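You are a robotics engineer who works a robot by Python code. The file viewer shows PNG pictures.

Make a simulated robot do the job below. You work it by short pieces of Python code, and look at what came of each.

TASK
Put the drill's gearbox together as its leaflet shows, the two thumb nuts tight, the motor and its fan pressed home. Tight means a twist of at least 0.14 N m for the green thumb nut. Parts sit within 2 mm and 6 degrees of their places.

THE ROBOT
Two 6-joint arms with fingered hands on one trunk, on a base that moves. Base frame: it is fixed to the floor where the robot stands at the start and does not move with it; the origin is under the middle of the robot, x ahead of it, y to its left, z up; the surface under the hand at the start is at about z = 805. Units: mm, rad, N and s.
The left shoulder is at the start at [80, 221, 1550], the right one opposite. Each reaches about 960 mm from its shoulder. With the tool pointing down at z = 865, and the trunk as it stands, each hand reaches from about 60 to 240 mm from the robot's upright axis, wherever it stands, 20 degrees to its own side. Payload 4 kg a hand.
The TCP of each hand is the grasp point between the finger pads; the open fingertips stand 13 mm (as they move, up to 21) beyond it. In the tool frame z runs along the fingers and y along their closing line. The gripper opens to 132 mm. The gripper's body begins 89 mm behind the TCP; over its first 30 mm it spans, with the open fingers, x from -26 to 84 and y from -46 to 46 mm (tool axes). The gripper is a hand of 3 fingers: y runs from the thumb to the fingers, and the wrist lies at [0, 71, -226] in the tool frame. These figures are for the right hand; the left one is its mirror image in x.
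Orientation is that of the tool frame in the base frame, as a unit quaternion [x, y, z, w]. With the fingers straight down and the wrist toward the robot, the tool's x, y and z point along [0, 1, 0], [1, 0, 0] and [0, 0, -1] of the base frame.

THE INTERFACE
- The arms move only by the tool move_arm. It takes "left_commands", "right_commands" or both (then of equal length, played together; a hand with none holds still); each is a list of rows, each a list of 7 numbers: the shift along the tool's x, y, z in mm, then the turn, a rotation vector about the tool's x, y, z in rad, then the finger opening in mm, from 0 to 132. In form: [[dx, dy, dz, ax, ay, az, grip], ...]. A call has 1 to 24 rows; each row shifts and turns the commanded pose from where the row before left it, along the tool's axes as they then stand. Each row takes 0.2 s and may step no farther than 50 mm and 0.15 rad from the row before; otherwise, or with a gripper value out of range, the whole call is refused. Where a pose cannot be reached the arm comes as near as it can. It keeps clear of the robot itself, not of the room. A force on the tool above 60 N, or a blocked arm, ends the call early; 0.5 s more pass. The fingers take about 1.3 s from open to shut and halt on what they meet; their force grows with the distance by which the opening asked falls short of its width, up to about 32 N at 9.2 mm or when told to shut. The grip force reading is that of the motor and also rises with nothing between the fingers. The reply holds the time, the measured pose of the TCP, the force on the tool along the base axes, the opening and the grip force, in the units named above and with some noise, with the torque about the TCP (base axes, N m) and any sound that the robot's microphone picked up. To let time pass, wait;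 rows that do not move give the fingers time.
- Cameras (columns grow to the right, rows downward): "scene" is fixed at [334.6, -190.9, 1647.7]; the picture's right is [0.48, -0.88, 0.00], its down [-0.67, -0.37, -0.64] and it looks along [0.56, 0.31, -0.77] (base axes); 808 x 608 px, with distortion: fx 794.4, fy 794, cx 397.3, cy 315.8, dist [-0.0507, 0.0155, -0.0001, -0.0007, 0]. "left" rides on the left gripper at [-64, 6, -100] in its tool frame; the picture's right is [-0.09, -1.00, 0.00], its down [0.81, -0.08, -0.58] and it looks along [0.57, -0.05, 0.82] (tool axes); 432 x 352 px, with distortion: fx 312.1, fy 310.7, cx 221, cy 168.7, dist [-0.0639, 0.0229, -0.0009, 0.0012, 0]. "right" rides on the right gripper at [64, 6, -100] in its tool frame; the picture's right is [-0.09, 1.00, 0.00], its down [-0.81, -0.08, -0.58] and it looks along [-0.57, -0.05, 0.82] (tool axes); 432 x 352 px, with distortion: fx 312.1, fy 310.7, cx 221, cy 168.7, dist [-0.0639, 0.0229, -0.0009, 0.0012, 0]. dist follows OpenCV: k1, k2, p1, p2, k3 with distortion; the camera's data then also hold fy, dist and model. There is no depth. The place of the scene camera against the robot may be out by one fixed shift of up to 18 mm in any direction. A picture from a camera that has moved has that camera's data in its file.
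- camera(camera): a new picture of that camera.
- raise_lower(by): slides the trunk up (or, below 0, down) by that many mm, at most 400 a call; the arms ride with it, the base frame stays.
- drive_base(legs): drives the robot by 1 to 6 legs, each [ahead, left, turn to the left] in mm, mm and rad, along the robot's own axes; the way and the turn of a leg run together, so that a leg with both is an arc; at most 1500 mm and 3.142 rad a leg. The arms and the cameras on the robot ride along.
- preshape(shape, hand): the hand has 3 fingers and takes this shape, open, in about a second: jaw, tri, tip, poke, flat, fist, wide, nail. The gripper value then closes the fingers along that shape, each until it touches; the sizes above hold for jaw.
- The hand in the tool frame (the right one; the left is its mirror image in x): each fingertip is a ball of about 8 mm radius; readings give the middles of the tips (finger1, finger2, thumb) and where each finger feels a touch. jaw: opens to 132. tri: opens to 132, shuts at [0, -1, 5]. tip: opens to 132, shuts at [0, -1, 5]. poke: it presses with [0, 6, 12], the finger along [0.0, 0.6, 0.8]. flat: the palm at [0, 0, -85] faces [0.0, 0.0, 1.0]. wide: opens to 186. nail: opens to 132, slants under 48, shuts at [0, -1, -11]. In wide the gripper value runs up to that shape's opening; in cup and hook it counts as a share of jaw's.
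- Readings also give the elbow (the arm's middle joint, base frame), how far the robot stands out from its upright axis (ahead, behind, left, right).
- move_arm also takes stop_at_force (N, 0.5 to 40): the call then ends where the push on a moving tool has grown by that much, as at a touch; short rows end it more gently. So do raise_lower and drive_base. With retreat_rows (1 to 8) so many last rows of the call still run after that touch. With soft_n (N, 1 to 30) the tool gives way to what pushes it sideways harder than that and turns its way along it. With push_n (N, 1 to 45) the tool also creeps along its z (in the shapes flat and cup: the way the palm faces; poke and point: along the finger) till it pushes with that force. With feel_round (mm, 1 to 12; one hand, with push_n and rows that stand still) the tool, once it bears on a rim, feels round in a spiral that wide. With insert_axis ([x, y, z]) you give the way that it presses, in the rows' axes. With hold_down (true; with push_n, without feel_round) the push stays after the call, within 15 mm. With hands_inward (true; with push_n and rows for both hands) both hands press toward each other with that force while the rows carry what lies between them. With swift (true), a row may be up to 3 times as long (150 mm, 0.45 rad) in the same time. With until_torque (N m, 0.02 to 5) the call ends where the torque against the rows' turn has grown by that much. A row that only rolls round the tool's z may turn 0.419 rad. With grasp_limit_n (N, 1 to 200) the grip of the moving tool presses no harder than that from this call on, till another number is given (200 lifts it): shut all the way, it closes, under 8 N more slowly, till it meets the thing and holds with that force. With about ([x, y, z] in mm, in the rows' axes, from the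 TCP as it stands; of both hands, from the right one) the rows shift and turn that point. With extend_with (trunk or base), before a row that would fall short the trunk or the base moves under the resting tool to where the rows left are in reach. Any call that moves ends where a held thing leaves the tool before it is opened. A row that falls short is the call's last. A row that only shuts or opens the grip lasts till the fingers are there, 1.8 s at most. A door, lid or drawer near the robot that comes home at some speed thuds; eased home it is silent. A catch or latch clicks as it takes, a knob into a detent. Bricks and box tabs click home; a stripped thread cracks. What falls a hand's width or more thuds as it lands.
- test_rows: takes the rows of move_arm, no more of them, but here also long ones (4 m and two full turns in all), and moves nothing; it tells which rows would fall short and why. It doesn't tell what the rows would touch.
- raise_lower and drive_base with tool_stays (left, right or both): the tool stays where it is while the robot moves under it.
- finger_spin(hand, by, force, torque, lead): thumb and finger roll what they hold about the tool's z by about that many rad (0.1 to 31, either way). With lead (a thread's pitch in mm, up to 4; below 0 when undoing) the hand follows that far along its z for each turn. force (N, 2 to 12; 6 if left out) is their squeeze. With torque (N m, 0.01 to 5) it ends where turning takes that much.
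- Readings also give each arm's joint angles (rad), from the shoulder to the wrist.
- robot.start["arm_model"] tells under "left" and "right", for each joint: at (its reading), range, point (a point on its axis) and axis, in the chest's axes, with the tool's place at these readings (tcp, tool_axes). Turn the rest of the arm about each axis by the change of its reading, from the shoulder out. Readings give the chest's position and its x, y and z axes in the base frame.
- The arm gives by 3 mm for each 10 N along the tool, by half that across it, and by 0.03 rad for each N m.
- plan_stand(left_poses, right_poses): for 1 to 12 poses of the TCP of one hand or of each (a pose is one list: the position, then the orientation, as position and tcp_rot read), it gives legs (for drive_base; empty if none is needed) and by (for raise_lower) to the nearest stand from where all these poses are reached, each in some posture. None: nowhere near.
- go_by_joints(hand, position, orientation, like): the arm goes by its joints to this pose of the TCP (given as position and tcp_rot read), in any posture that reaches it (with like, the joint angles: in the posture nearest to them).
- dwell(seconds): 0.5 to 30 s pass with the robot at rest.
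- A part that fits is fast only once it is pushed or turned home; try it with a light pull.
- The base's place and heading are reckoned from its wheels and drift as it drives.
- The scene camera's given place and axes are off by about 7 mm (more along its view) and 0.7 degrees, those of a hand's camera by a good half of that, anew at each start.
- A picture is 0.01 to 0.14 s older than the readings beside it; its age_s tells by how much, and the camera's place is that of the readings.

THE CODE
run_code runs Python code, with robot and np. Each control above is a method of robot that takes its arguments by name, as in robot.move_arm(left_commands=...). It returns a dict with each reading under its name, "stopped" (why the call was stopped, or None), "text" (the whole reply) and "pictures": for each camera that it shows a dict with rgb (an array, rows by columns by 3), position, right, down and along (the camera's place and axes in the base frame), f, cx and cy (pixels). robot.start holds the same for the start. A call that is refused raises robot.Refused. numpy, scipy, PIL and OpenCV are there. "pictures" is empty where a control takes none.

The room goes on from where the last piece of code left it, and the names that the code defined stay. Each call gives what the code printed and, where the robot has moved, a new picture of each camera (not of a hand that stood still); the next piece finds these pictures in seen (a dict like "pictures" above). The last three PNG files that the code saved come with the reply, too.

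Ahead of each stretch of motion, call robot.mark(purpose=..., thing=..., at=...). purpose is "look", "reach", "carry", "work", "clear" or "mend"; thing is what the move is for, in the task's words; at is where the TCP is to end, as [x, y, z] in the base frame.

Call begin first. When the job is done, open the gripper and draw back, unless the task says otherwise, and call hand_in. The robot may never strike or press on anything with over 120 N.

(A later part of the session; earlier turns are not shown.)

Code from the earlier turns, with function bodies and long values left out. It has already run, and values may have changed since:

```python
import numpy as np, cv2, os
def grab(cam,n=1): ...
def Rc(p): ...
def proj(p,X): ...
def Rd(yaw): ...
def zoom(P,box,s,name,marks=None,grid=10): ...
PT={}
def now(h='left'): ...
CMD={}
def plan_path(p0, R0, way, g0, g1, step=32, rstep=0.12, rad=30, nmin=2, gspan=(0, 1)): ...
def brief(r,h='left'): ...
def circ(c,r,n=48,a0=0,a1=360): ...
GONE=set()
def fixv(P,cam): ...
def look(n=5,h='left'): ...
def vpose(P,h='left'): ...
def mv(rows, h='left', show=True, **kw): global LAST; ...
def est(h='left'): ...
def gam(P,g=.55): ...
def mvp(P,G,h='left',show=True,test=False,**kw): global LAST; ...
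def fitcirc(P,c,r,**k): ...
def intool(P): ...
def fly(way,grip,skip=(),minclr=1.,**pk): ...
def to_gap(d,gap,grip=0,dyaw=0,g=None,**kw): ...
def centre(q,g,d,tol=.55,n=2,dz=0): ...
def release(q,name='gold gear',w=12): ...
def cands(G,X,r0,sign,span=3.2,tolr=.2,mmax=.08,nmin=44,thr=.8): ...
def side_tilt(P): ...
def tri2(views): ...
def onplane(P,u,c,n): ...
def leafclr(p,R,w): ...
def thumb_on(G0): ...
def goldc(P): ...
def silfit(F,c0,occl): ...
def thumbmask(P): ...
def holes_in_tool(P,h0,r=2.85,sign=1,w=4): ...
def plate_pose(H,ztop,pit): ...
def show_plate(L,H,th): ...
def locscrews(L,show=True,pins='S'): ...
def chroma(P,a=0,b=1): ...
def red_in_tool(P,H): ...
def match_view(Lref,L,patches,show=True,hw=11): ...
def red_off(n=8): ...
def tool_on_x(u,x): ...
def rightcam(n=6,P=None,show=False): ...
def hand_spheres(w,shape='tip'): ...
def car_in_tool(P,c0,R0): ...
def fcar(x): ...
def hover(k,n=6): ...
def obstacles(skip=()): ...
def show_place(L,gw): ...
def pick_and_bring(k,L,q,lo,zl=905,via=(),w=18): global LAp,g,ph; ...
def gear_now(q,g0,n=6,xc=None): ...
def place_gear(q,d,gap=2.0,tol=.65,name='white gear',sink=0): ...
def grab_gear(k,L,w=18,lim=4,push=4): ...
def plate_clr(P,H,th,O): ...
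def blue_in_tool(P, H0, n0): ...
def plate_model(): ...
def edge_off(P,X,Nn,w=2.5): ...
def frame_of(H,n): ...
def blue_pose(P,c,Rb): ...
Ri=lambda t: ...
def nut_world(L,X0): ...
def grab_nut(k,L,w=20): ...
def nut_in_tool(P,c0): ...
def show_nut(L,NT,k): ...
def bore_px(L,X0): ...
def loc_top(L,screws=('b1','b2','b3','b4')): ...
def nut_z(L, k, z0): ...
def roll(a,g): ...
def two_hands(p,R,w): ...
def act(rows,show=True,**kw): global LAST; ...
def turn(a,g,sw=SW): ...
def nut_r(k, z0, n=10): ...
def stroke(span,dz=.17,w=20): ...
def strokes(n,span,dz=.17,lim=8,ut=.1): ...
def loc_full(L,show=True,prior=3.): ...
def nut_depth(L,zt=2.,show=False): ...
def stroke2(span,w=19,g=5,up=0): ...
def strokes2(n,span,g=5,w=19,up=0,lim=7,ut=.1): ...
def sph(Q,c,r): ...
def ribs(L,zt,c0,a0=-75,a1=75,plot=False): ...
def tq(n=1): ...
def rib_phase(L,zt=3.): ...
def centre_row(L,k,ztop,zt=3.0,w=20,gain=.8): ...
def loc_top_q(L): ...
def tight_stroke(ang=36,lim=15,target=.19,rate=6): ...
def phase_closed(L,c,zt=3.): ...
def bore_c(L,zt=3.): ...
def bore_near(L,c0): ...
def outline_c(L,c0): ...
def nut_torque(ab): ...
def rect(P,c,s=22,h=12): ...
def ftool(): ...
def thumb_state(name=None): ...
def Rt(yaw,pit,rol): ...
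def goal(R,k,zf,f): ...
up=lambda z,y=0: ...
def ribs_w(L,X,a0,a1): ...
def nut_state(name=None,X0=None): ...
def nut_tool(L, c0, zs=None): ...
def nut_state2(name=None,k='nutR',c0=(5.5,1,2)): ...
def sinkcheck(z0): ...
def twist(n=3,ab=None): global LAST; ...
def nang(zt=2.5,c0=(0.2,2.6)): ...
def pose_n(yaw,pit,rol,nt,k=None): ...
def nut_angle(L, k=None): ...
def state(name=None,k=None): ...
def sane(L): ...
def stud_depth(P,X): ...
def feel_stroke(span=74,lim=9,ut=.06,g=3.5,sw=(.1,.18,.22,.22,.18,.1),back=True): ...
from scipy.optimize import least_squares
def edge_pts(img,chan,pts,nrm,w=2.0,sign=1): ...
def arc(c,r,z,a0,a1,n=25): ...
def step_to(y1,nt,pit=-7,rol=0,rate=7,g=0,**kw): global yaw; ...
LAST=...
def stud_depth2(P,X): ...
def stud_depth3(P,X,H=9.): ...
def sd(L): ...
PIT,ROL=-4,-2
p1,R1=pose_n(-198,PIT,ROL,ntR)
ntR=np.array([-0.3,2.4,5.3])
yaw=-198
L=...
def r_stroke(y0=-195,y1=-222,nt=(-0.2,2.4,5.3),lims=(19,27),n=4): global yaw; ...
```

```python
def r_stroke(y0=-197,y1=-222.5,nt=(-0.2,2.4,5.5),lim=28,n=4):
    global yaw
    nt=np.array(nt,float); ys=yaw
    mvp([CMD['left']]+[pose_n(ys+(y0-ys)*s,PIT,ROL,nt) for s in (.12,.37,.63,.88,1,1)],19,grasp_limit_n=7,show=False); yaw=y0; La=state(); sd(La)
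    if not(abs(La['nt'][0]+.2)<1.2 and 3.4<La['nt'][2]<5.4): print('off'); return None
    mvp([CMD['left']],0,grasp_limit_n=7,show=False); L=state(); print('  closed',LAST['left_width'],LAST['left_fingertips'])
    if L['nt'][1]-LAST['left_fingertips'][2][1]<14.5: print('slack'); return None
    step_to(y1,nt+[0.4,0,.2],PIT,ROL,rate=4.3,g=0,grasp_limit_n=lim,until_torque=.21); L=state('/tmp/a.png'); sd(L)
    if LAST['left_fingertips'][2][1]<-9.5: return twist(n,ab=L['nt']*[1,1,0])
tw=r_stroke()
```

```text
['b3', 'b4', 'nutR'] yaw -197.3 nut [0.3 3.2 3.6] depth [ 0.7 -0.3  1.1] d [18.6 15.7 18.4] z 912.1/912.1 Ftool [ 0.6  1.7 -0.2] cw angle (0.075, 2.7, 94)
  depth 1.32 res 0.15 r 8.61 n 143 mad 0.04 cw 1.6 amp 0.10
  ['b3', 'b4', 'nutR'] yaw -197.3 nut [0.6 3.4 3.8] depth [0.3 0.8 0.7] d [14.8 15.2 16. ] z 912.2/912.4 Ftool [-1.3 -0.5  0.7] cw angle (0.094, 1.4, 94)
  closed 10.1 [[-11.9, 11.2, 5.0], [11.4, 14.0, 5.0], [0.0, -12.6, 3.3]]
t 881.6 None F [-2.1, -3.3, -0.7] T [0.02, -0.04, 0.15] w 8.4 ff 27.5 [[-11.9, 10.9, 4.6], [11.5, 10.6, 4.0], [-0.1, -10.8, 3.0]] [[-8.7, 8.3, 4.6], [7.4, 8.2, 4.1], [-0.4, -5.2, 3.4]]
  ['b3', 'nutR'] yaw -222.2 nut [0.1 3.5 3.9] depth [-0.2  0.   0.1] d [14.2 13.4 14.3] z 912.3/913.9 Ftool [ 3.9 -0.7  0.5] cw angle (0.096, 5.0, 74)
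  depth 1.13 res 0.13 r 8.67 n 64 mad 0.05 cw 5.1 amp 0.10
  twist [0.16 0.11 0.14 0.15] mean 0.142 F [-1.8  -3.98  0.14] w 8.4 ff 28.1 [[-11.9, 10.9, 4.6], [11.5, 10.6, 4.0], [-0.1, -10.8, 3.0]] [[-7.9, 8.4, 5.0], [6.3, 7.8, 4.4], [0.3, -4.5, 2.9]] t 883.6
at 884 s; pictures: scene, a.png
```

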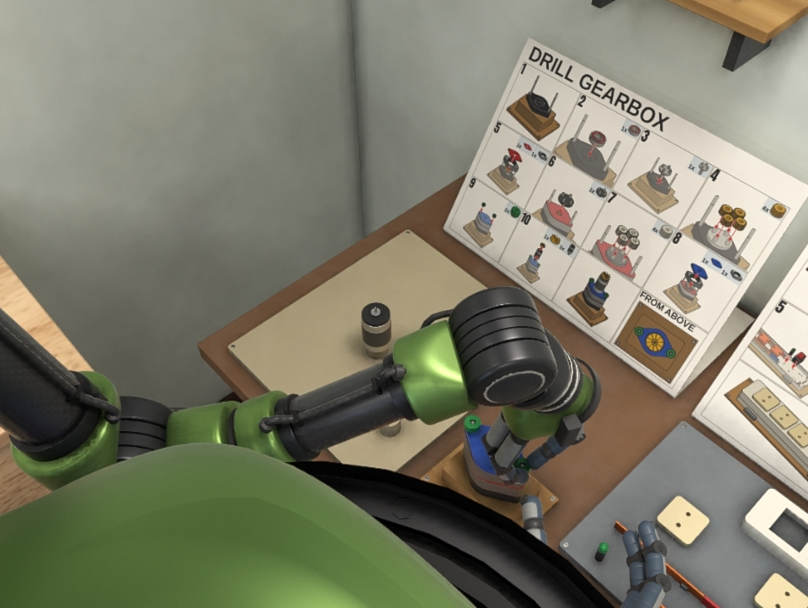

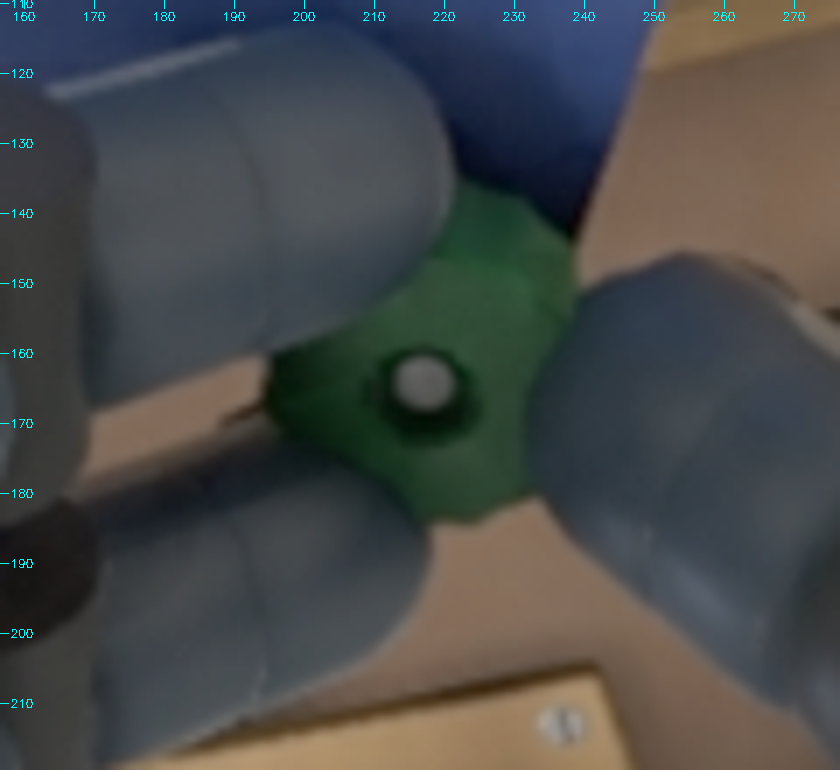

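```python
p0,R0=CMD['left']; ex=R0[:,0]*[1,1,0]
mvp([(p0+ex*a,R0) for a in (1.2,2.4,3.5)],0,show=False,grasp_limit_n=30); brief(LAST); L210=L=state('/tmp/a.png'); sd(L)
if LAST['left_fingertips'][2][1]<-9: twist(3,ab=L['nt']*[1,1,0])
```

```text
t 884.5 stop: None | F [3.4, 0.3, 0.2] T [0.01, -0.02, 0.1] w 8.5 ff 30.7
   left_fingertips: [[-11.9, 10.9, 4.6], [11.7, 8.9, 4.7], [-0.1, -10.8, 3.0]]
   left_touch: [[-7.8, 8.4, 4.9], [7.8, 7.1, 4.2], [-0.1, -4.8, 3.0]]
  ['b3', 'nutR'] yaw -222.2 nut [-0.6  3.5  3.1] depth [0.5 1.6 0.8] d [13.6 13.4 14.3] z 911.6/913.9 Ftool [-2.5 -2.3 -0.3] cw angle (0.076, 6.3, 80)
  depth 1.25 res 0.18 r 8.63 n 64 mad 0.06 cw 5.7 amp 0.09
  twist [0.11 0.14 0.1 ] mean 0.119 F [3.9  0.93 0.04] w 8.5 ff 30.4 [[-11.9, 10.9, 4.6], [11.7, 8.9, 4.7], [-0.1, -10.8, 3.0]] [[-7.8, 7.6, 5.1], [6.1, 7.5, 3.3], [-0.3, -5.8, 3.7]] t 886.1
at 886 s; pictures: scene, a.png
```

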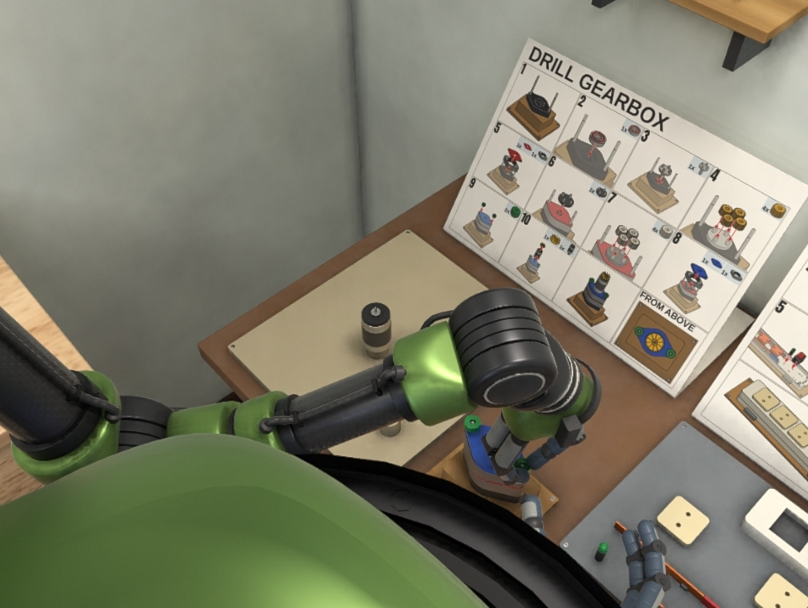

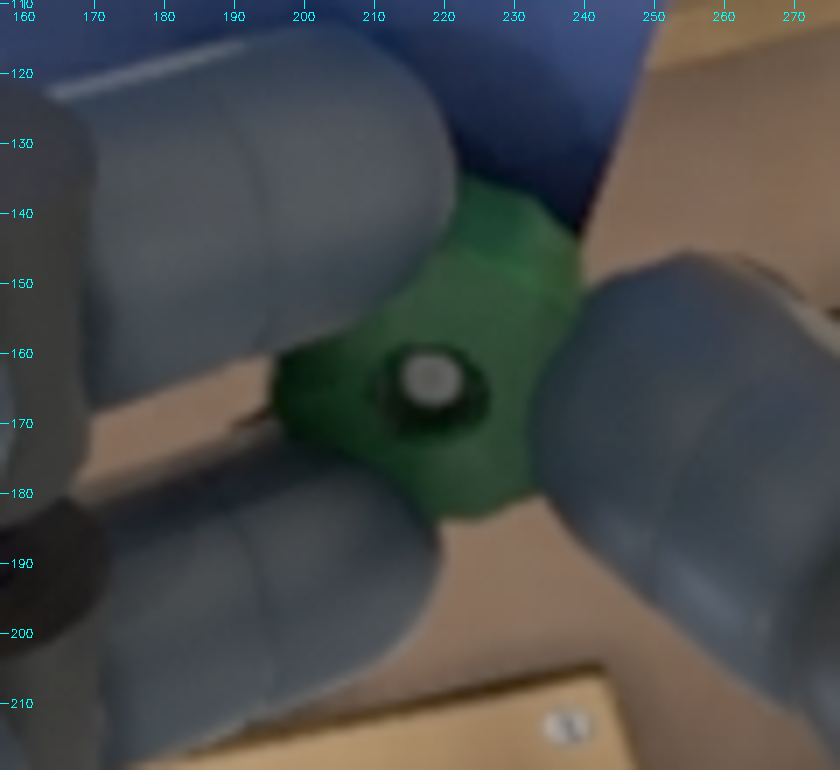

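```python
p0,R0=CMD['left']; ex=R0[:,0]*[1,1,0]
mvp([(p0-ex*a,R0) for a in (1.5,3.5,5.5,7)],0,show=False,grasp_limit_n=30); brief(LAST); L211=L=state('/tmp/a.png'); sd(L)
if LAST['left_fingertips'][2][1]<-9: twist(4,ab=L['nt']*[1,1,0])
```

```text
t 887.0 stop: None | F [-3.6, -7.7, -0.4] T [0.02, -0.01, 0.17] w 9.0 ff 29.6
   left_fingertips: [[-11.9, 10.9, 4.6], [11.7, 8.9, 4.7], [-0.1, -10.8, 3.0]]
   left_touch: [[-8.7, 8.0, 4.0], [7.0, 8.5, 4.2], [0.5, -4.8, 4.2]]
  ['b3', 'nutR'] yaw -222.3 nut [-0.4  3.5  2.7] depth [1.  2.  1.2] d [13.8 13.2 14.3] z 911.2/913.8 Ftool [ 8.1 -2.5 -0. ] cw angle (0.073, 5.2, 74)
  depth 1.27 res 0.08 r 8.62 n 64 mad 0.04 cw 5.2 amp 0.12
  twist [0.12 0.13 0.12 0.1 ] mean 0.116 F [-5.18 -8.65  0.03] w 9.0 ff 30.0 [[-11.9, 10.9, 4.6], [11.7, 8.9, 4.7], [-0.1, -10.8, 3.0]] [[-7.8, 8.3, 3.8], [7.3, 7.2, 4.1], [0.3, -5.6, 2.7]] t 889.0
at 889 s; pictures: scene, a.png
```

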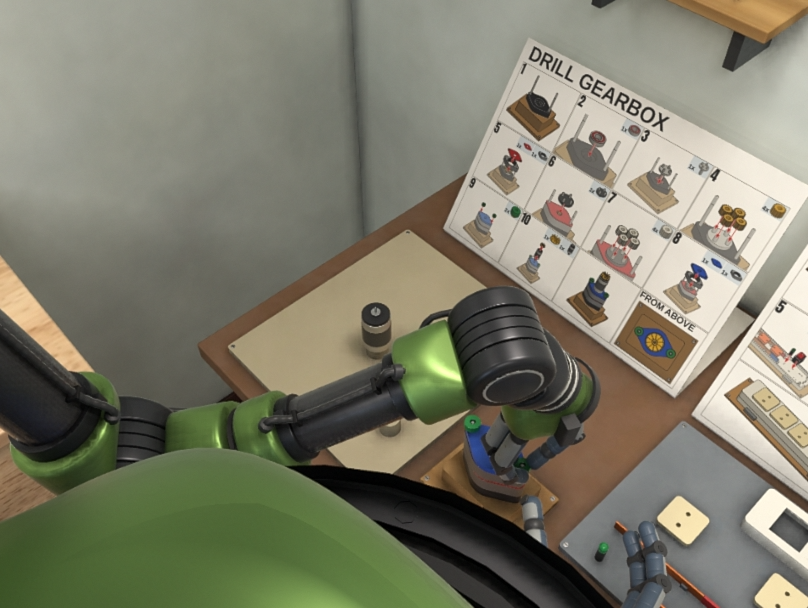

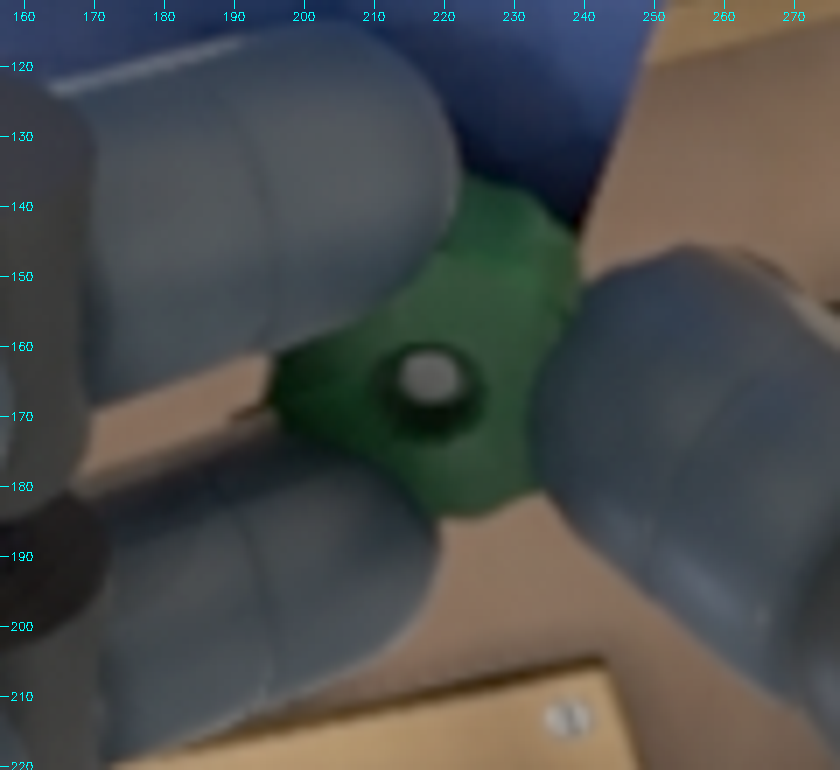

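```python
ROL=-3; ntR=np.array([-0.1,2.4,5.4])
p0,R0=CMD['left']; ex=R0[:,0]*[1,1,0]
P=[(p0+ex*3,R0),(p0+ex*3,R0)]; G=[0,21]
for s in (.05,.17,.33,.5,.67,.83,.95,1): P.append(pose_n(-222.5+46.5*s,-4*(1-min(1,s*1.6)),-2-s,ntR+[0,0,.8*np.sin(np.pi*s)])); G.append(21)
mvp(P,G,grasp_limit_n=12,show=False); brief(LAST); yaw=-176; L212=state('/tmp/a.png'); sd(L212)
```

```text
t 892.1 stop: None | F [-0.7, -0.2, -0.8] T [-0.03, 0.01, 0.01] w 21.3 ff 0.0
   left_fingertips: [[-11.5, 18.9, 3.8], [11.8, 19.3, 5.4], [-0.4, -19.8, 4.6]]
  ['b4', 'nutR'] yaw -176.2 nut [0.2 3.3 3.6] depth [-0.4  2.3  0.9] d [19.5 19.7 23.1] z 912.4/912.4 Ftool [0.2 0.7 0.8] cw angle (0.063, 4.6, 94)
  depth 1.51 res 0.35 r 8.68 n 144 mad 0.03 cw 4.5 amp 0.11
at 892 s; pictures: scene, left, a.png
```

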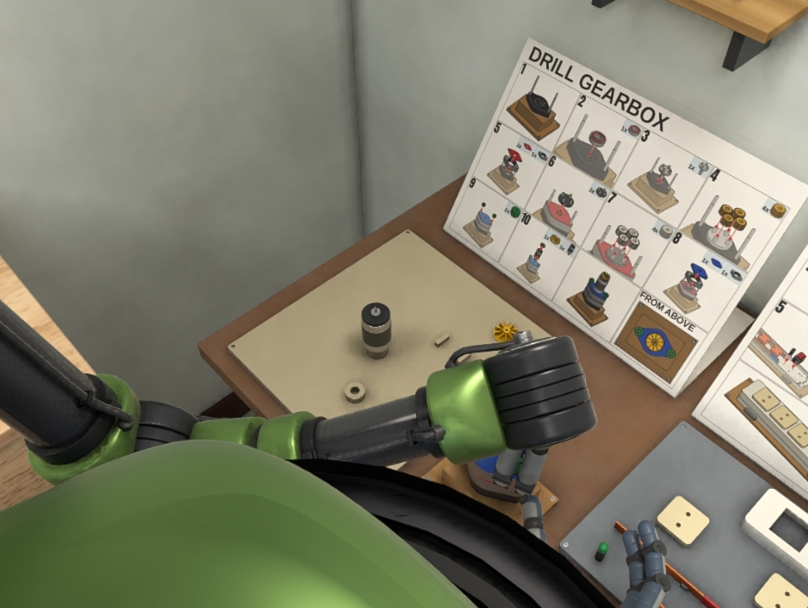

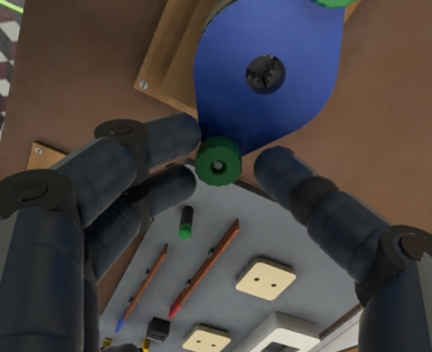

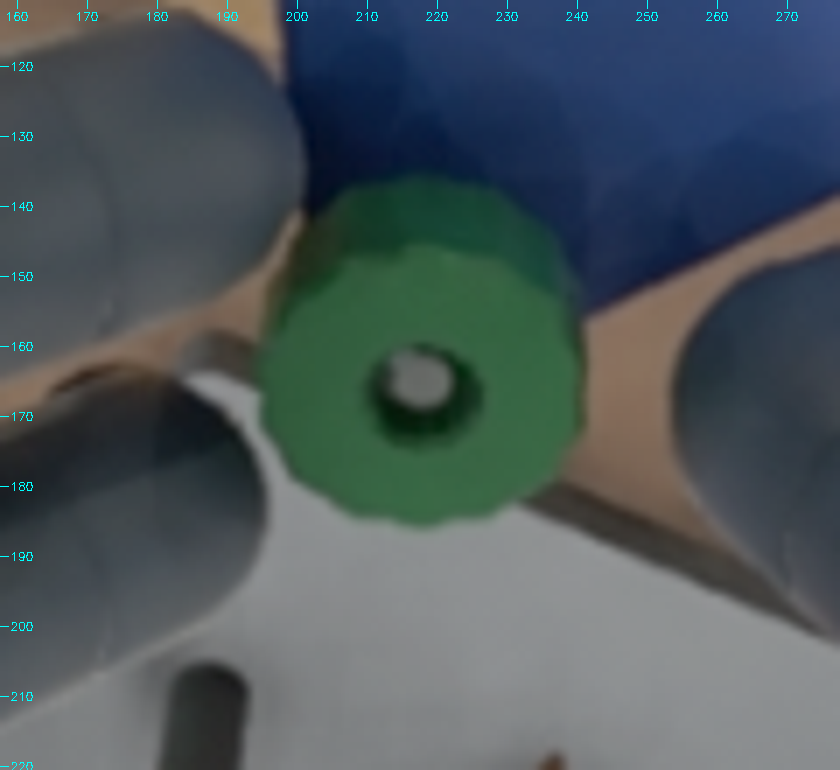

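```python
ntR=np.array([-0.2,2.2,6.1])
mvp([pose_n(-176,0,ROL,ntR)]*2,[21,0],grasp_limit_n=7,show=False); L=state(); print('  closed',LAST['left_width'],LAST['left_fingertips'])
if L['nt'][1]-LAST['left_fingertips'][2][1]>14.7:
    mvp([pose_n(y,p_,ROL,ntR) for y,p_ in ((-180,0),(-184.5,0),(-189,0),(-193.5,-.3),(-198,-1))],0,grasp_limit_n=24,show=False); brief(LAST); yaw=-198
    L213=L=state('/tmp/a.png'); sd(L)
```

```text
['b4', 'nutR'] yaw -176.3 nut [0.1 2.6 3.6] depth [1.7 1.2 0.4] d [15.  15.9 16. ] z 912.3/912.4 Ftool [ 2.  -0.7 -0.4] cw angle (0.109, 4.1, 94)
  closed 9.2 [[-11.6, 11.9, 5.8], [13.0, 11.9, 4.2], [0.7, -13.4, 3.9]]
t 894.9 stop: None | F [1.3, -3.1, -0.2] T [-0.02, -0.02, 0.15] w 8.4 ff 24.2
   left_fingertips: [[-11.6, 11.9, 5.8], [12.0, 7.8, 4.4], [0.1, -11.9, 3.2]]
   left_touch: [[-7.9, 7.6, 5.0], [7.4, 5.9, 3.7], [0.2, -5.7, 3.0]]
  ['b3', 'b4', 'nutR'] yaw -197.8 nut [-0.6  3.   3.1] depth [2.  1.9 0.5] d [14.3 13.4 14.9] z 911.7/913.2 Ftool [ 2.6 -2.2  0. ] cw angle (0.042, 13.4, 89)
  depth 1.14 res 0.37 r 8.69 n 76 mad 0.07 cw 14.5 amp 0.10
at 895 s; pictures: scene, left, a.png
```

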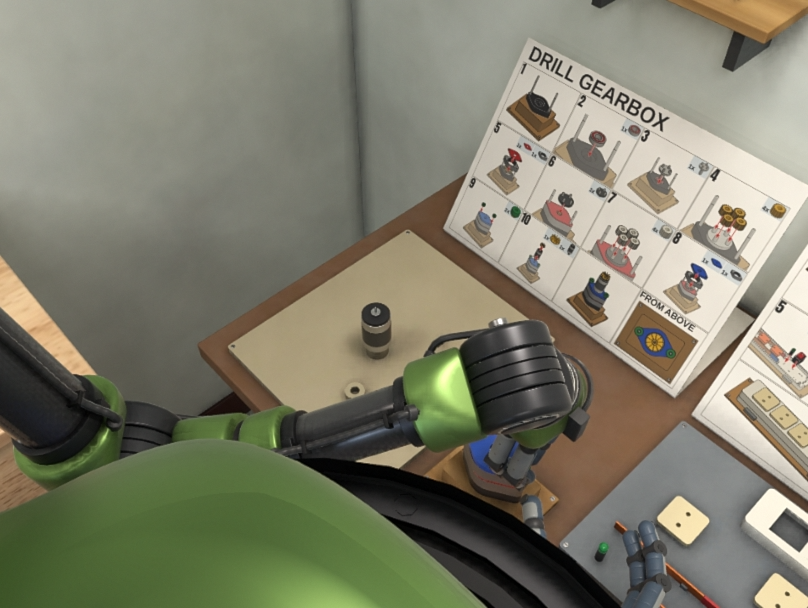

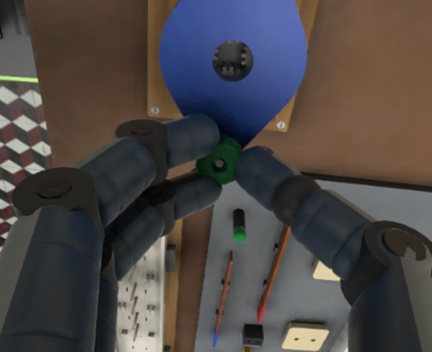

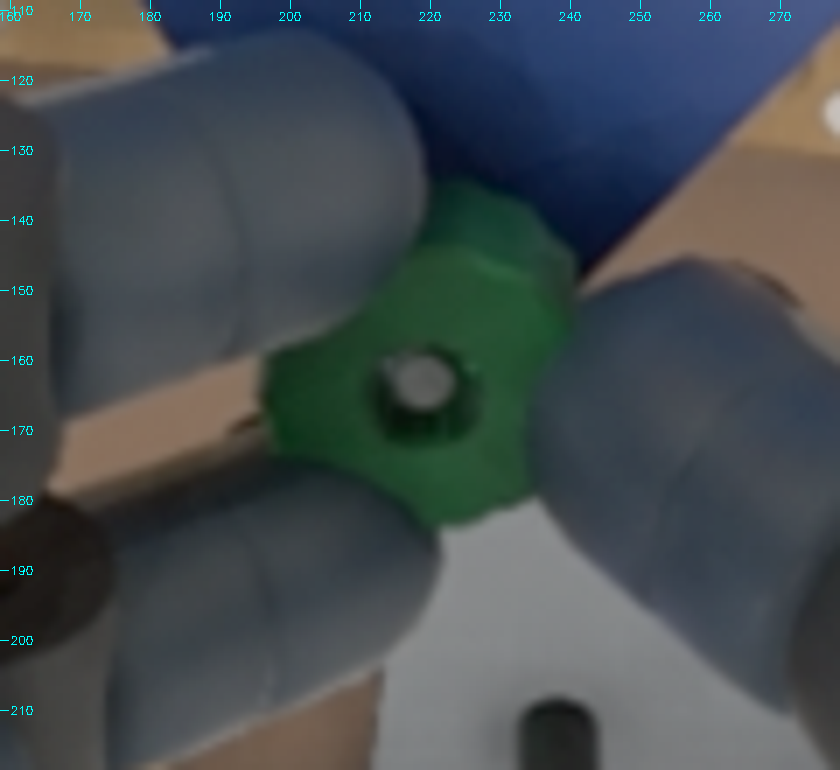

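```python
ntR=ntR+[0.3,0,.3]
mvp([pose_n(y,p_,ROL,ntR) for y,p_ in ((-201.5,-1.5),(-205.5,-2),(-209.5,-2.4),(-213,-2.7))],0,grasp_limit_n=28,until_torque=.07,show=False); brief(LAST); yaw=-213
L214=L=state('/tmp/a.png'); sd(L)
if LAST['left_fingertips'][2][1]<-9: twist(4,ab=L['nt']*[1,1,0])
```

```text
t 896.2 stop: None | F [0.7, -6.2, 0.4] T [-0.01, 0.02, 0.2] w 8.3 ff 27.7
   left_fingertips: [[-11.6, 11.9, 5.8], [12.0, 7.8, 4.4], [0.3, -10.9, 3.1]]
   left_touch: [[-8.2, 8.9, 4.7], [6.7, 7.2, 4.3], [0.4, -6.3, 3.8]]
  ['b3', 'nutR'] yaw -212.8 nut [-0.7  3.1  3.2] depth [1.7 1.6 0.5] d [14.2 13.5 14. ] z 911.8/912.8 Ftool [ 4.8 -3.9 -0.8] cw angle (0.07, 22.9, 77)
  depth 1.37 res 0.31 r 8.62 n 67 mad 0.04 cw 22.5 amp 0.07
  twist [0.2  0.2  0.22 0.21] mean 0.212 F [-0.38 -6.32 -0.23] w 8.4 ff 27.2 [[-11.6, 11.9, 5.8], [12.0, 7.8, 4.4], [0.3, -10.9, 3.1]] [[-8.6, 9.4, 4.6], [6.8, 7.3, 3.7], [0.6, -5.4, 2.2]] t 898.2
at 898 s; pictures: scene, left, a.png
```

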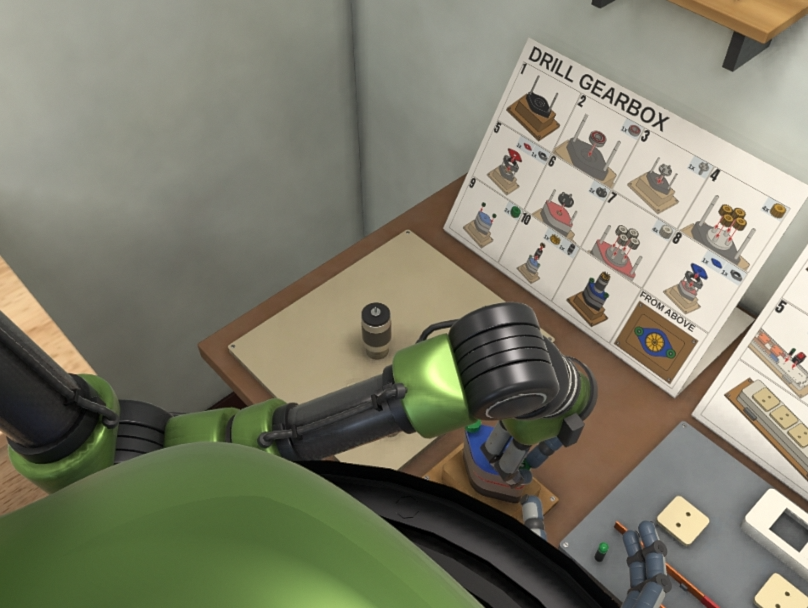

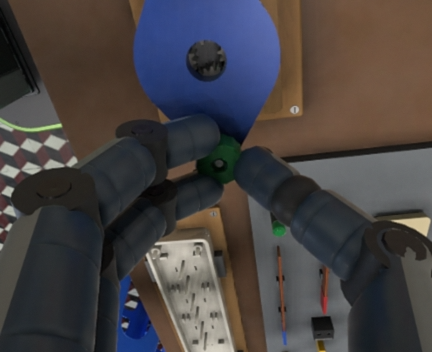

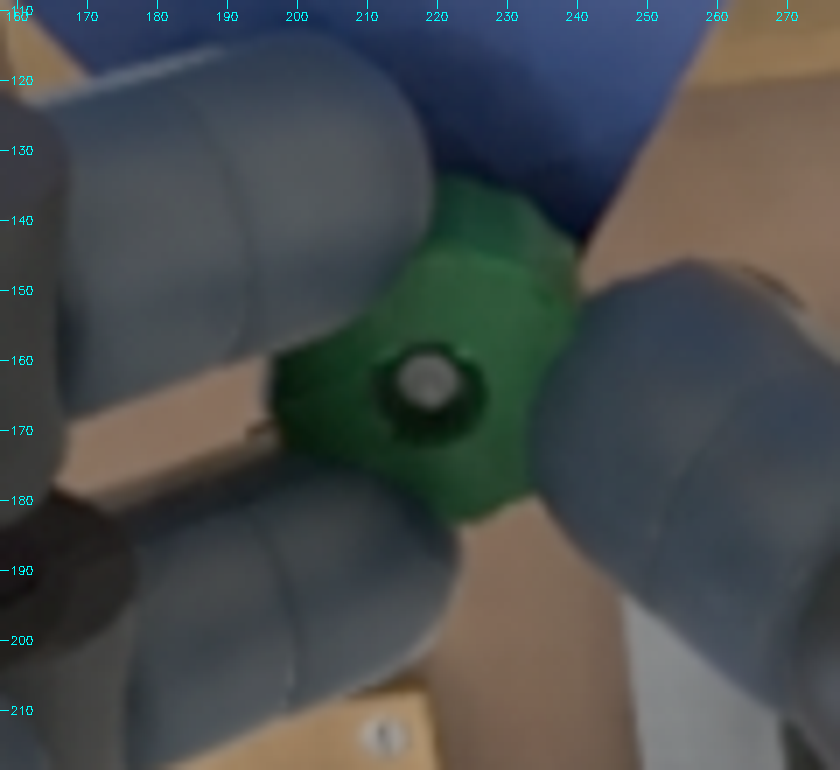

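```python
S=grab('scene',16)
zoom(gam(S,.9),(500,225,630,340),8,'/tmp/a.png',grid=10)
zoom(gam(S,.9),(340,290,410,370),12,'/tmp/b.png',grid=10)
zoom(gam(S,.9),(610,280,710,390),9,'/tmp/c.png',grid=10)
print({k:np.round(v,1).tolist() for k,v in PT.items() if any(s in k for s in ('mot','fan','bore','shaft'))})
```

```text
{'fan': [983.7, 13.4, 819.6], 'bore': [766.5, -60.7, 895.9]}
at 898 s; pictures: a.png, b.png, c.png
```

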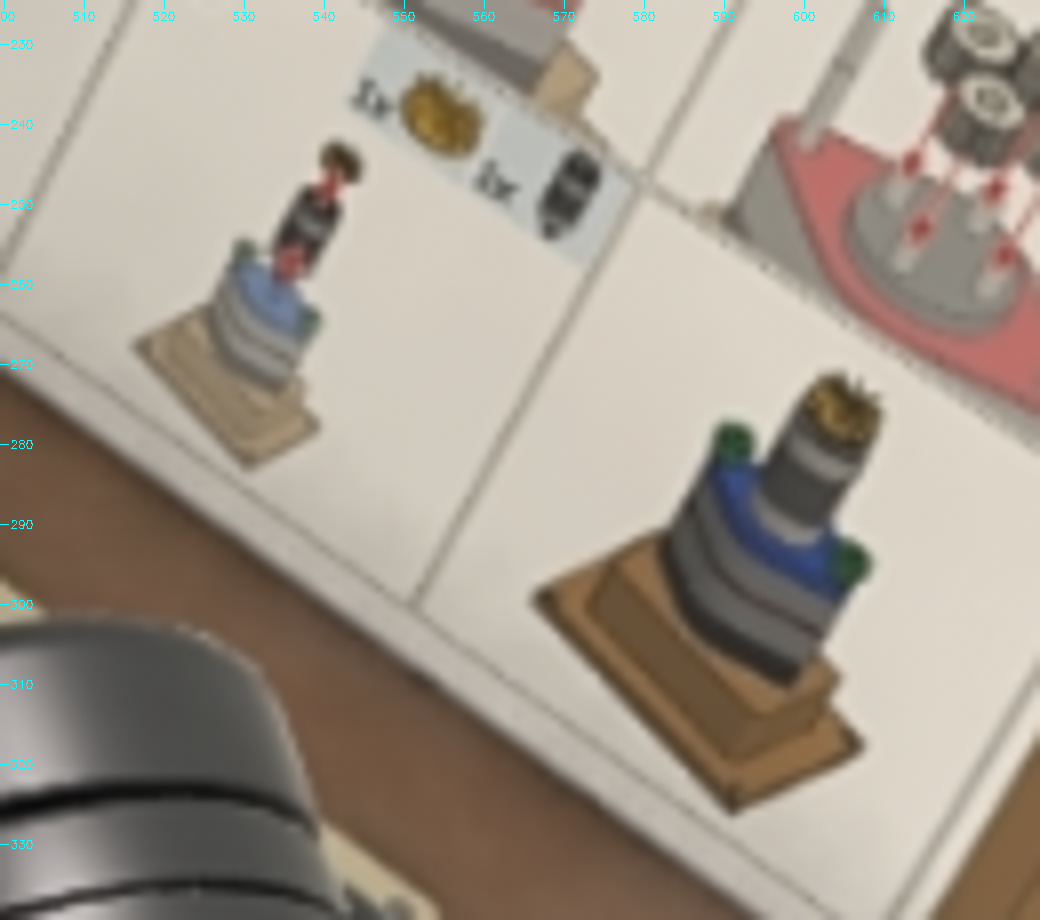

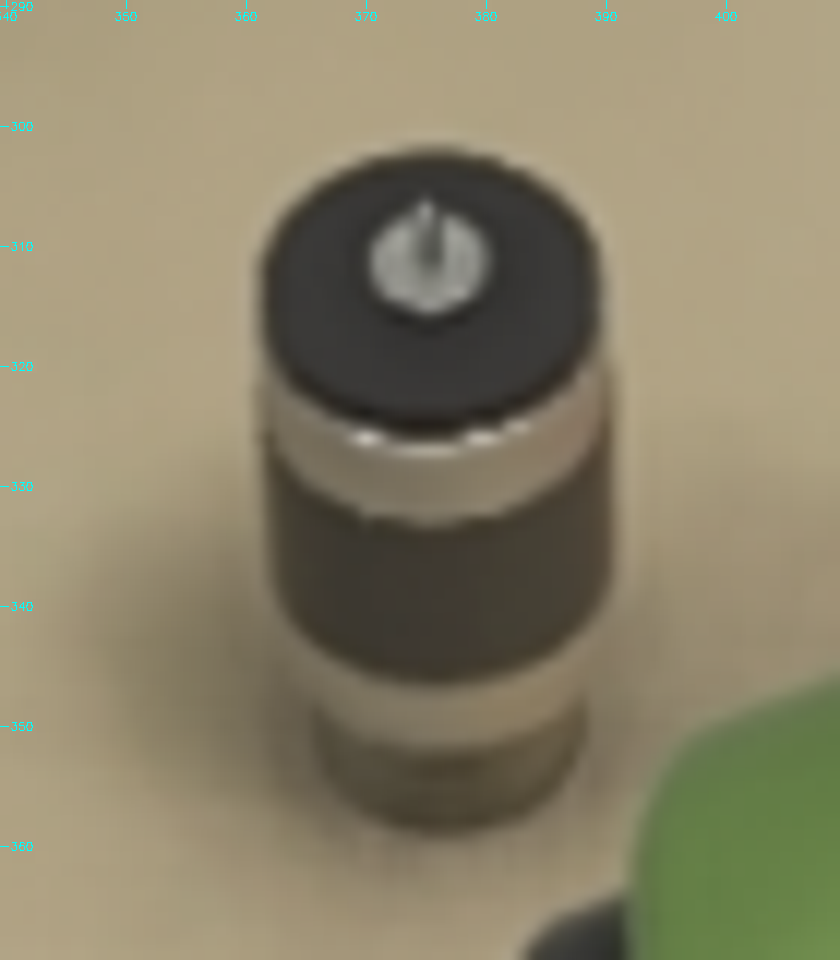

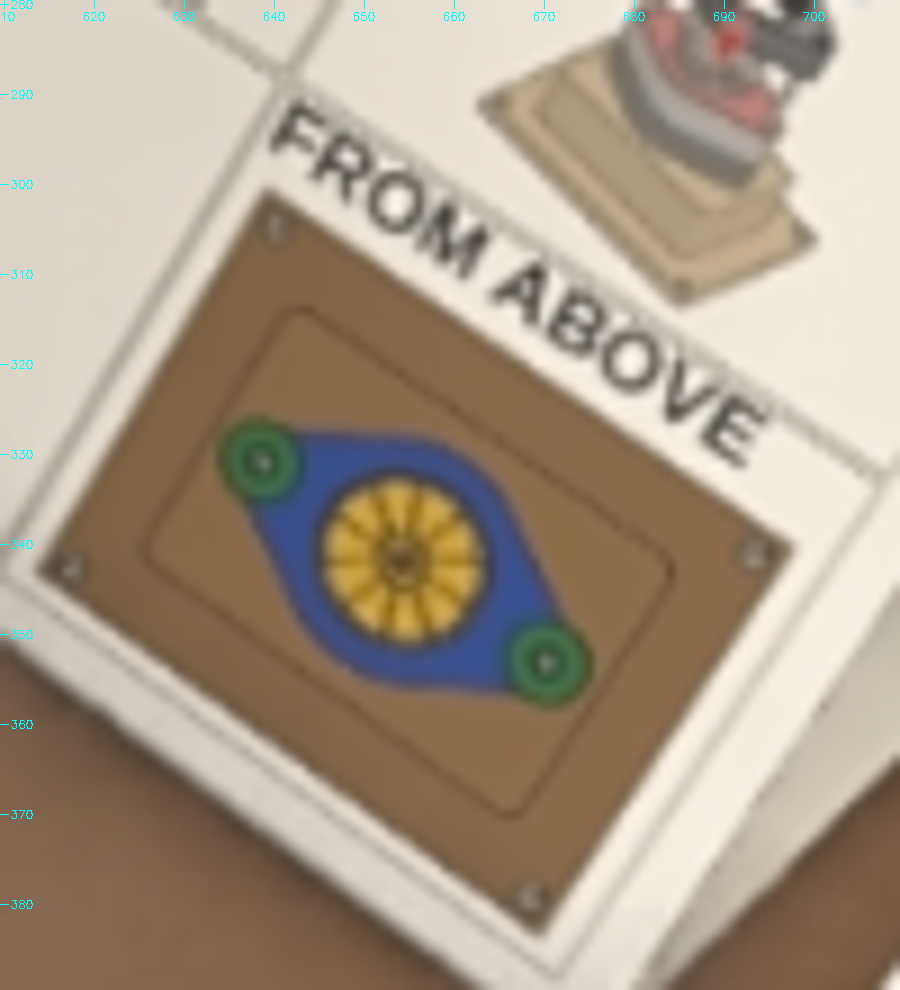

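```python
robot.mark(purpose='clear',thing='right thumb nut',at=[757,-96,935])
p0,R0=CMD['left']; F=np.array(LAST['left_mean force'])*[1,1,0]
mvp([(p0+F*.4,R0),(p0+F*.4,R0),(p0+F*.4+[0,0,3],R0)],[0,24,24],show=False); brief(LAST); L215=state(); sd(L215)
assert np.abs(LAST['left_contact_force']).max()<4 and LAST['left_width']>18
PT['motor']=np.array([878.4,151.2,888.]); R1=Rd(-168); PGM=np.array([0,1.0,0]); hov=PT['motor']-R1@PGM+[0,0,30]
robot.mark(purpose='reach',thing='motor',at=[float(x) for x in hov-[0,0,40]])
CMD['left']=(est(),now()[1]); p0,R0=CMD['left']; print([o[0] for o in obstacles()])
fly([(np.r_[p0[:2],940],R0),(np.r_[p0[:2]+[35,70],948],Rt(-195,-1,-1)),(hov+[-12,-24,22],-172),(hov,R1)],56,step=30,rad=22,gspan=(.15,.8))
L216=look(8); F=fixv(L216,'left'); u=proj(F,PT['motor']); u0,v0=int(u[0]),int(u[1])
zoom(gam(F,.7),(u0-80,max(0,v0-100),u0+80,v0+60),6,'/tmp/a.png',grid=10,marks=[proj(F,circ(PT['motor'],17.5,48))])
```

```text
t 900.0 stop: None | F [0.4, 0.1, -0.4] T [-0.02, 0.02, 0.0] w 23.4 ff 0.1
   left_fingertips: [[-12.6, 19.8, 5.0], [11.8, 19.7, 4.7], [-0.2, -20.2, 4.3]]
  ['b3', 'nutR'] yaw -213.2 nut [-1.4  3.7  6.2] depth [-2.5 -1.6 -0.9] d [19.5 20.7 24. ] z 914.7/917.4 Ftool [-0.3 -0.3  0.4] cw angle (0.069, 21.6, 94)
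  depth 1.47 res 0.08 r 8.69 n 148 mad 0.04 cw 21.4 amp 0.09
['motor', 'motor', 'fan', 'stud', 'stud', 'cupS', 'cupM', 'cupD']
rows 13 min clearance (15.0, 'stud')
t 903.0 stop: None | F [0.8, 0.4, -0.2] T [-0.03, -0.01, -0.01] w 54.4 ff 0.0
   left_fingertips: [[-11.2, 36.1, 4.8], [12.1, 35.9, 6.1], [-0.1, -36.7, 4.0]]
tcp [879.06 151.31 917.26] yaw -167.83 tilt [-0.23  0.06] | cmd [879.38 151.41 918.  ] -168.00
at 903 s; pictures: scene, left, a.png
```

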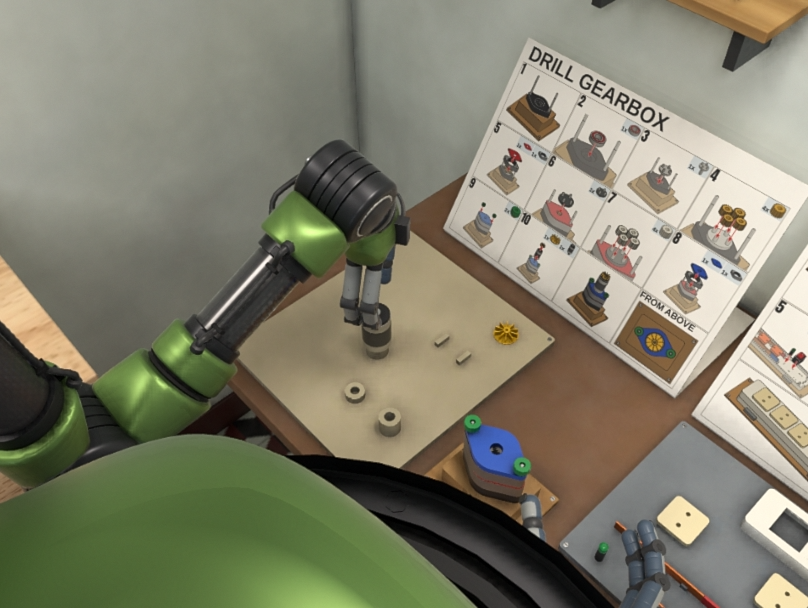

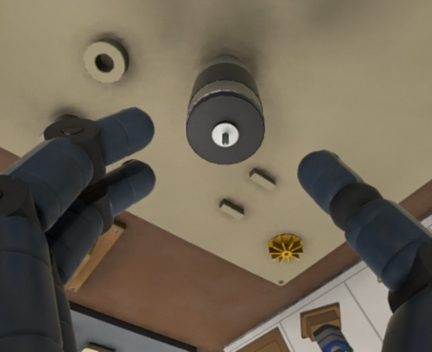

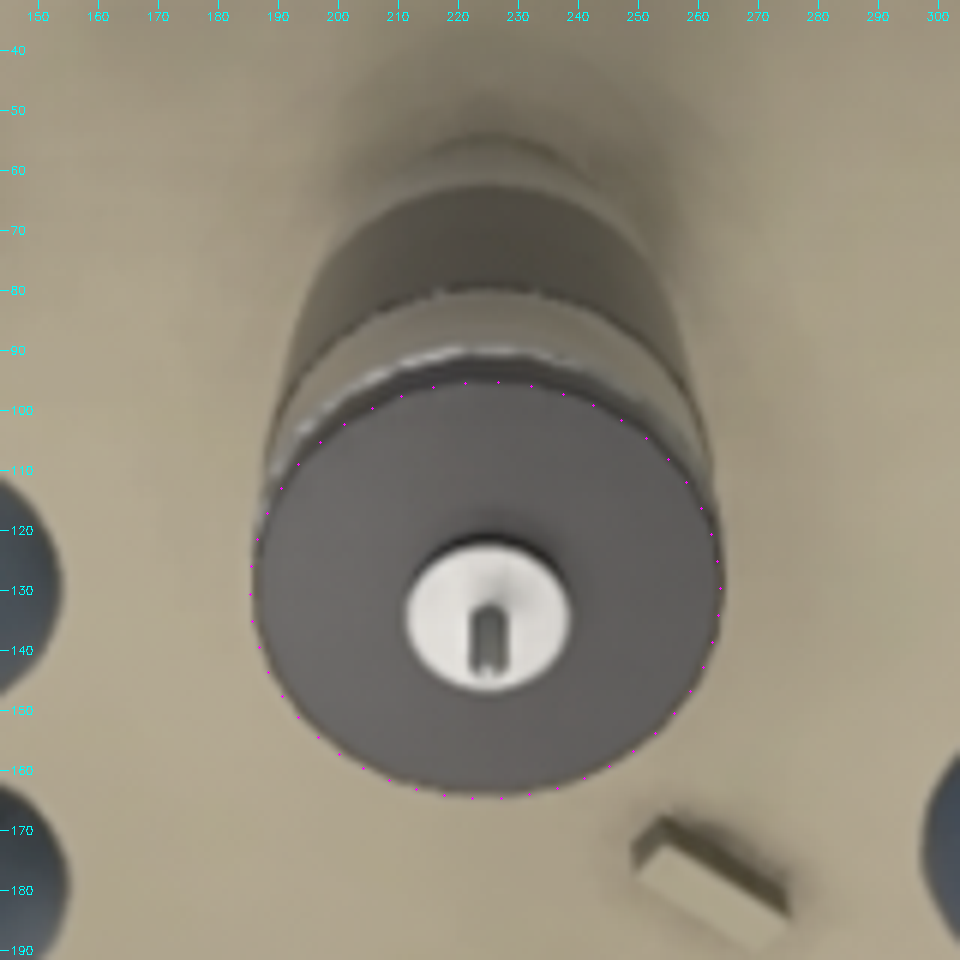

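```python
F=gam(fixv(L216,'left'),.7)
c,r,m,e=fitcirc(F,PT['motor']+[0,0,2],6,w=3,sign=-1,thr=1.5,it=3); print('boss',c,r,m)
c2,r2,m2,e2=fitcirc(F,PT['motor'],17.3,w=2,sign=1,thr=1.,it=3); print('top',c2,r2,m2,len(e2))
cam=F['position']; az=np.arctan2(cam[1]-c2[1],cam[0]-c2[0])
for v in (90,80,62.3,54):
    s=least_squares(lambda z:proj(F,np.array([c2[0]+17.5*np.cos(az),c2[1]+17.5*np.sin(az),z[0]]))[1]-v,[860.]); print(v,s.x)
s=least_squares(lambda z:proj(F,np.r_[c2[:2],z[0]])[1]-143.5,[896.]); print('shaft tip',s.x)
s=least_squares(lambda z:proj(F,np.r_[c2[:2],z[0]])[1]-134.5,[896.]); print('boss top',s.x)
p,Rv=vpose(L216); tgt=np.r_[c2[:2],866.]-Rv@PGM; d=tgt-p; print(d)
mv([((d[0]*.4,d[1]*.4,d[2]*.15),56),((d[0]*.4,d[1]*.4,d[2]*.27),56),((0,0,d[2]*.28),53),((0,0,d[2]*.2),49),((0,0,d[2]*.1),45)],show=False,grasp_limit_n=22)
assert not LAST['stopped'] and np.abs(LAST['left_contact_force']).max()<4
mv([((0,0,0),0),((0,0,0),0)],grasp_limit_n=22)
L217=look(8); T=intool(L217); print(fitcirc(gam(T,.7),np.array([0,1.,-24.]),6,w=5,sign=-1,thr=1.5,it=4)[:3])
```

```text
boss [878.65 151.1  890.  ] 5.931483477154382 0.04096790127209138
top [878.44 151.88 888.  ] 17.875224300647997 0.1719945816877626 48
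90 [883.56]
80 [870.62]
62.3 [841.65]
54 [824.4]
shaft tip [899.08]
boss top [891.21]
[  0.08   1.08 -52.28]
t 906.0 stop: None | F [0.8, 0.3, 0.3] T [0.02, -0.04, -0.01] w 28.5 ff 21.5
   left_mean force: [0.21, -0.01, 0.2]
   left_fingertips: [[-11.3, 23.4, 5.6], [12.5, 22.7, 5.4], [0.3, -21.9, 2.8]]
   left_touch: [[-10.0, 18.3, 4.8], [9.2, 18.5, 5.3], [-0.3, -16.6, 4.9]]
   est [880.19 153.39 866.01] moved [ 1.14  1.26 -0.62] cmd [879.45 152.27 865.72] yaw -167.81
(array([  0.06,   3.4 , -24.  ]), np.float64(6.027539393144337), 0.08549426041428765)
at 906 s; pictures: scene, left
```

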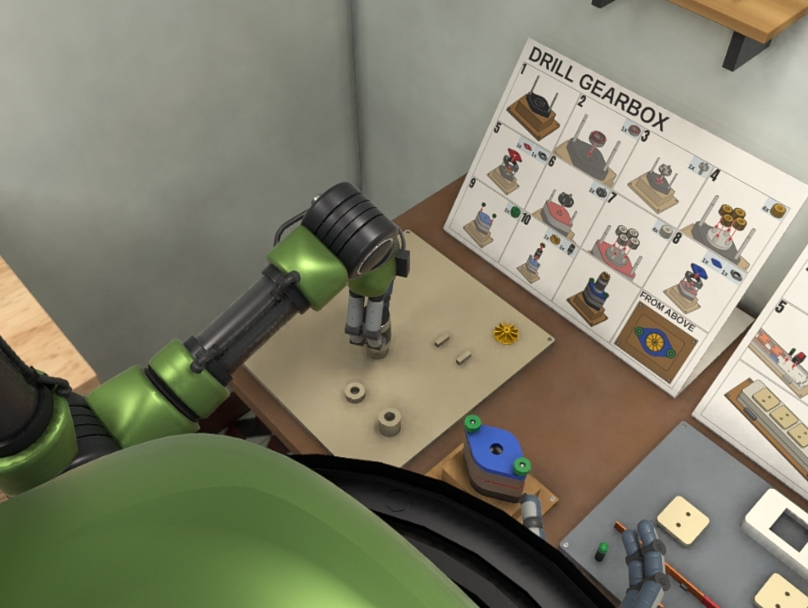

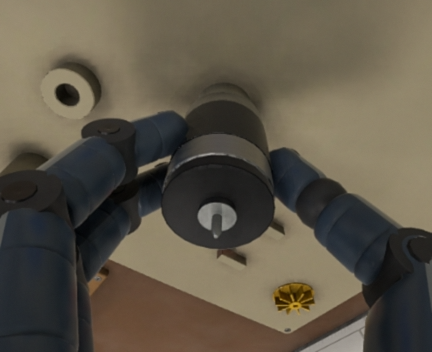

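```python
MT=np.array([0.1,2.8,0.]); R1=Rd(-168); tgt=np.r_[PT['bore'][:2],960.]-R1@MT+[1.0,-.9,0]
robot.mark(purpose='carry',thing='motor',at=[float(x) for x in tgt-[0,0,24]])
p0=CMD['left'][0]; GONE.add('motor')
P=[(p0+[0,0,z],R1) for z in (3,9,18,29)]
Q_,_=plan_path(P[-1][0],R1,[(p0+[-4,-8,70],R1),(np.r_[tgt[:2]+[42,80],986],R1),(np.r_[tgt[:2],984],R1),(tgt,R1)],0,0,step=30,rad=22); P+=Q_
for p,R in P[4:]: print(np.round(p-[0,0,56.5]),round(float(np.linalg.norm(p[:2]-PT['nutL'][:2])),0),end='; ')
mvp(P,0,test=True,grasp_limit_n=22)
L218=look(8); Q=rightcam(10); u=proj(Q,PT['bore']); u0,v0=int(u[0]),int(u[1])
zoom(gam(Q,.8),(u0-80,v0-95,u0+50,v0+35),8,'/tmp/a.png',grid=10)
```

```text
[879. 151. 847.] 204.0; [877. 147. 863.] 201.0; [871. 135. 881.] 187.0; [859. 112. 892.] 161.0; [847.  88. 902.] 135.0; [835.  64. 911.] 108.0; [823.  41. 921.] 81.0; [811.  16. 928.] 54.0; [797.  -9. 929.] 27.0; [784. -34. 928.] 10.0; [774. -54. 926.] 28.0; [770. -61. 913.] 35.0; [770. -61. 904.] 35.0; t 910.0 stop: None | F [-0.2, 0.3, -2.1] T [-0.01, 0.03, 0.06] w 28.5 ff 22.3
   left_fingertips: [[-11.3, 23.4, 5.6], [12.5, 22.7, 5.4], [0.3, -21.9, 2.8]]
   left_touch: [[-10.2, 18.9, 4.9], [10.6, 18.1, 4.8], [0.1, -16.1, 4.5]]
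   est [770.07 -60.87 960.24] moved [-110.11 -214.26   94.23] cmd [770.23 -60.88 960.  ] yaw -167.87 tilt [-0.15  0.15]
at 910 s; pictures: scene, left, a.png
```

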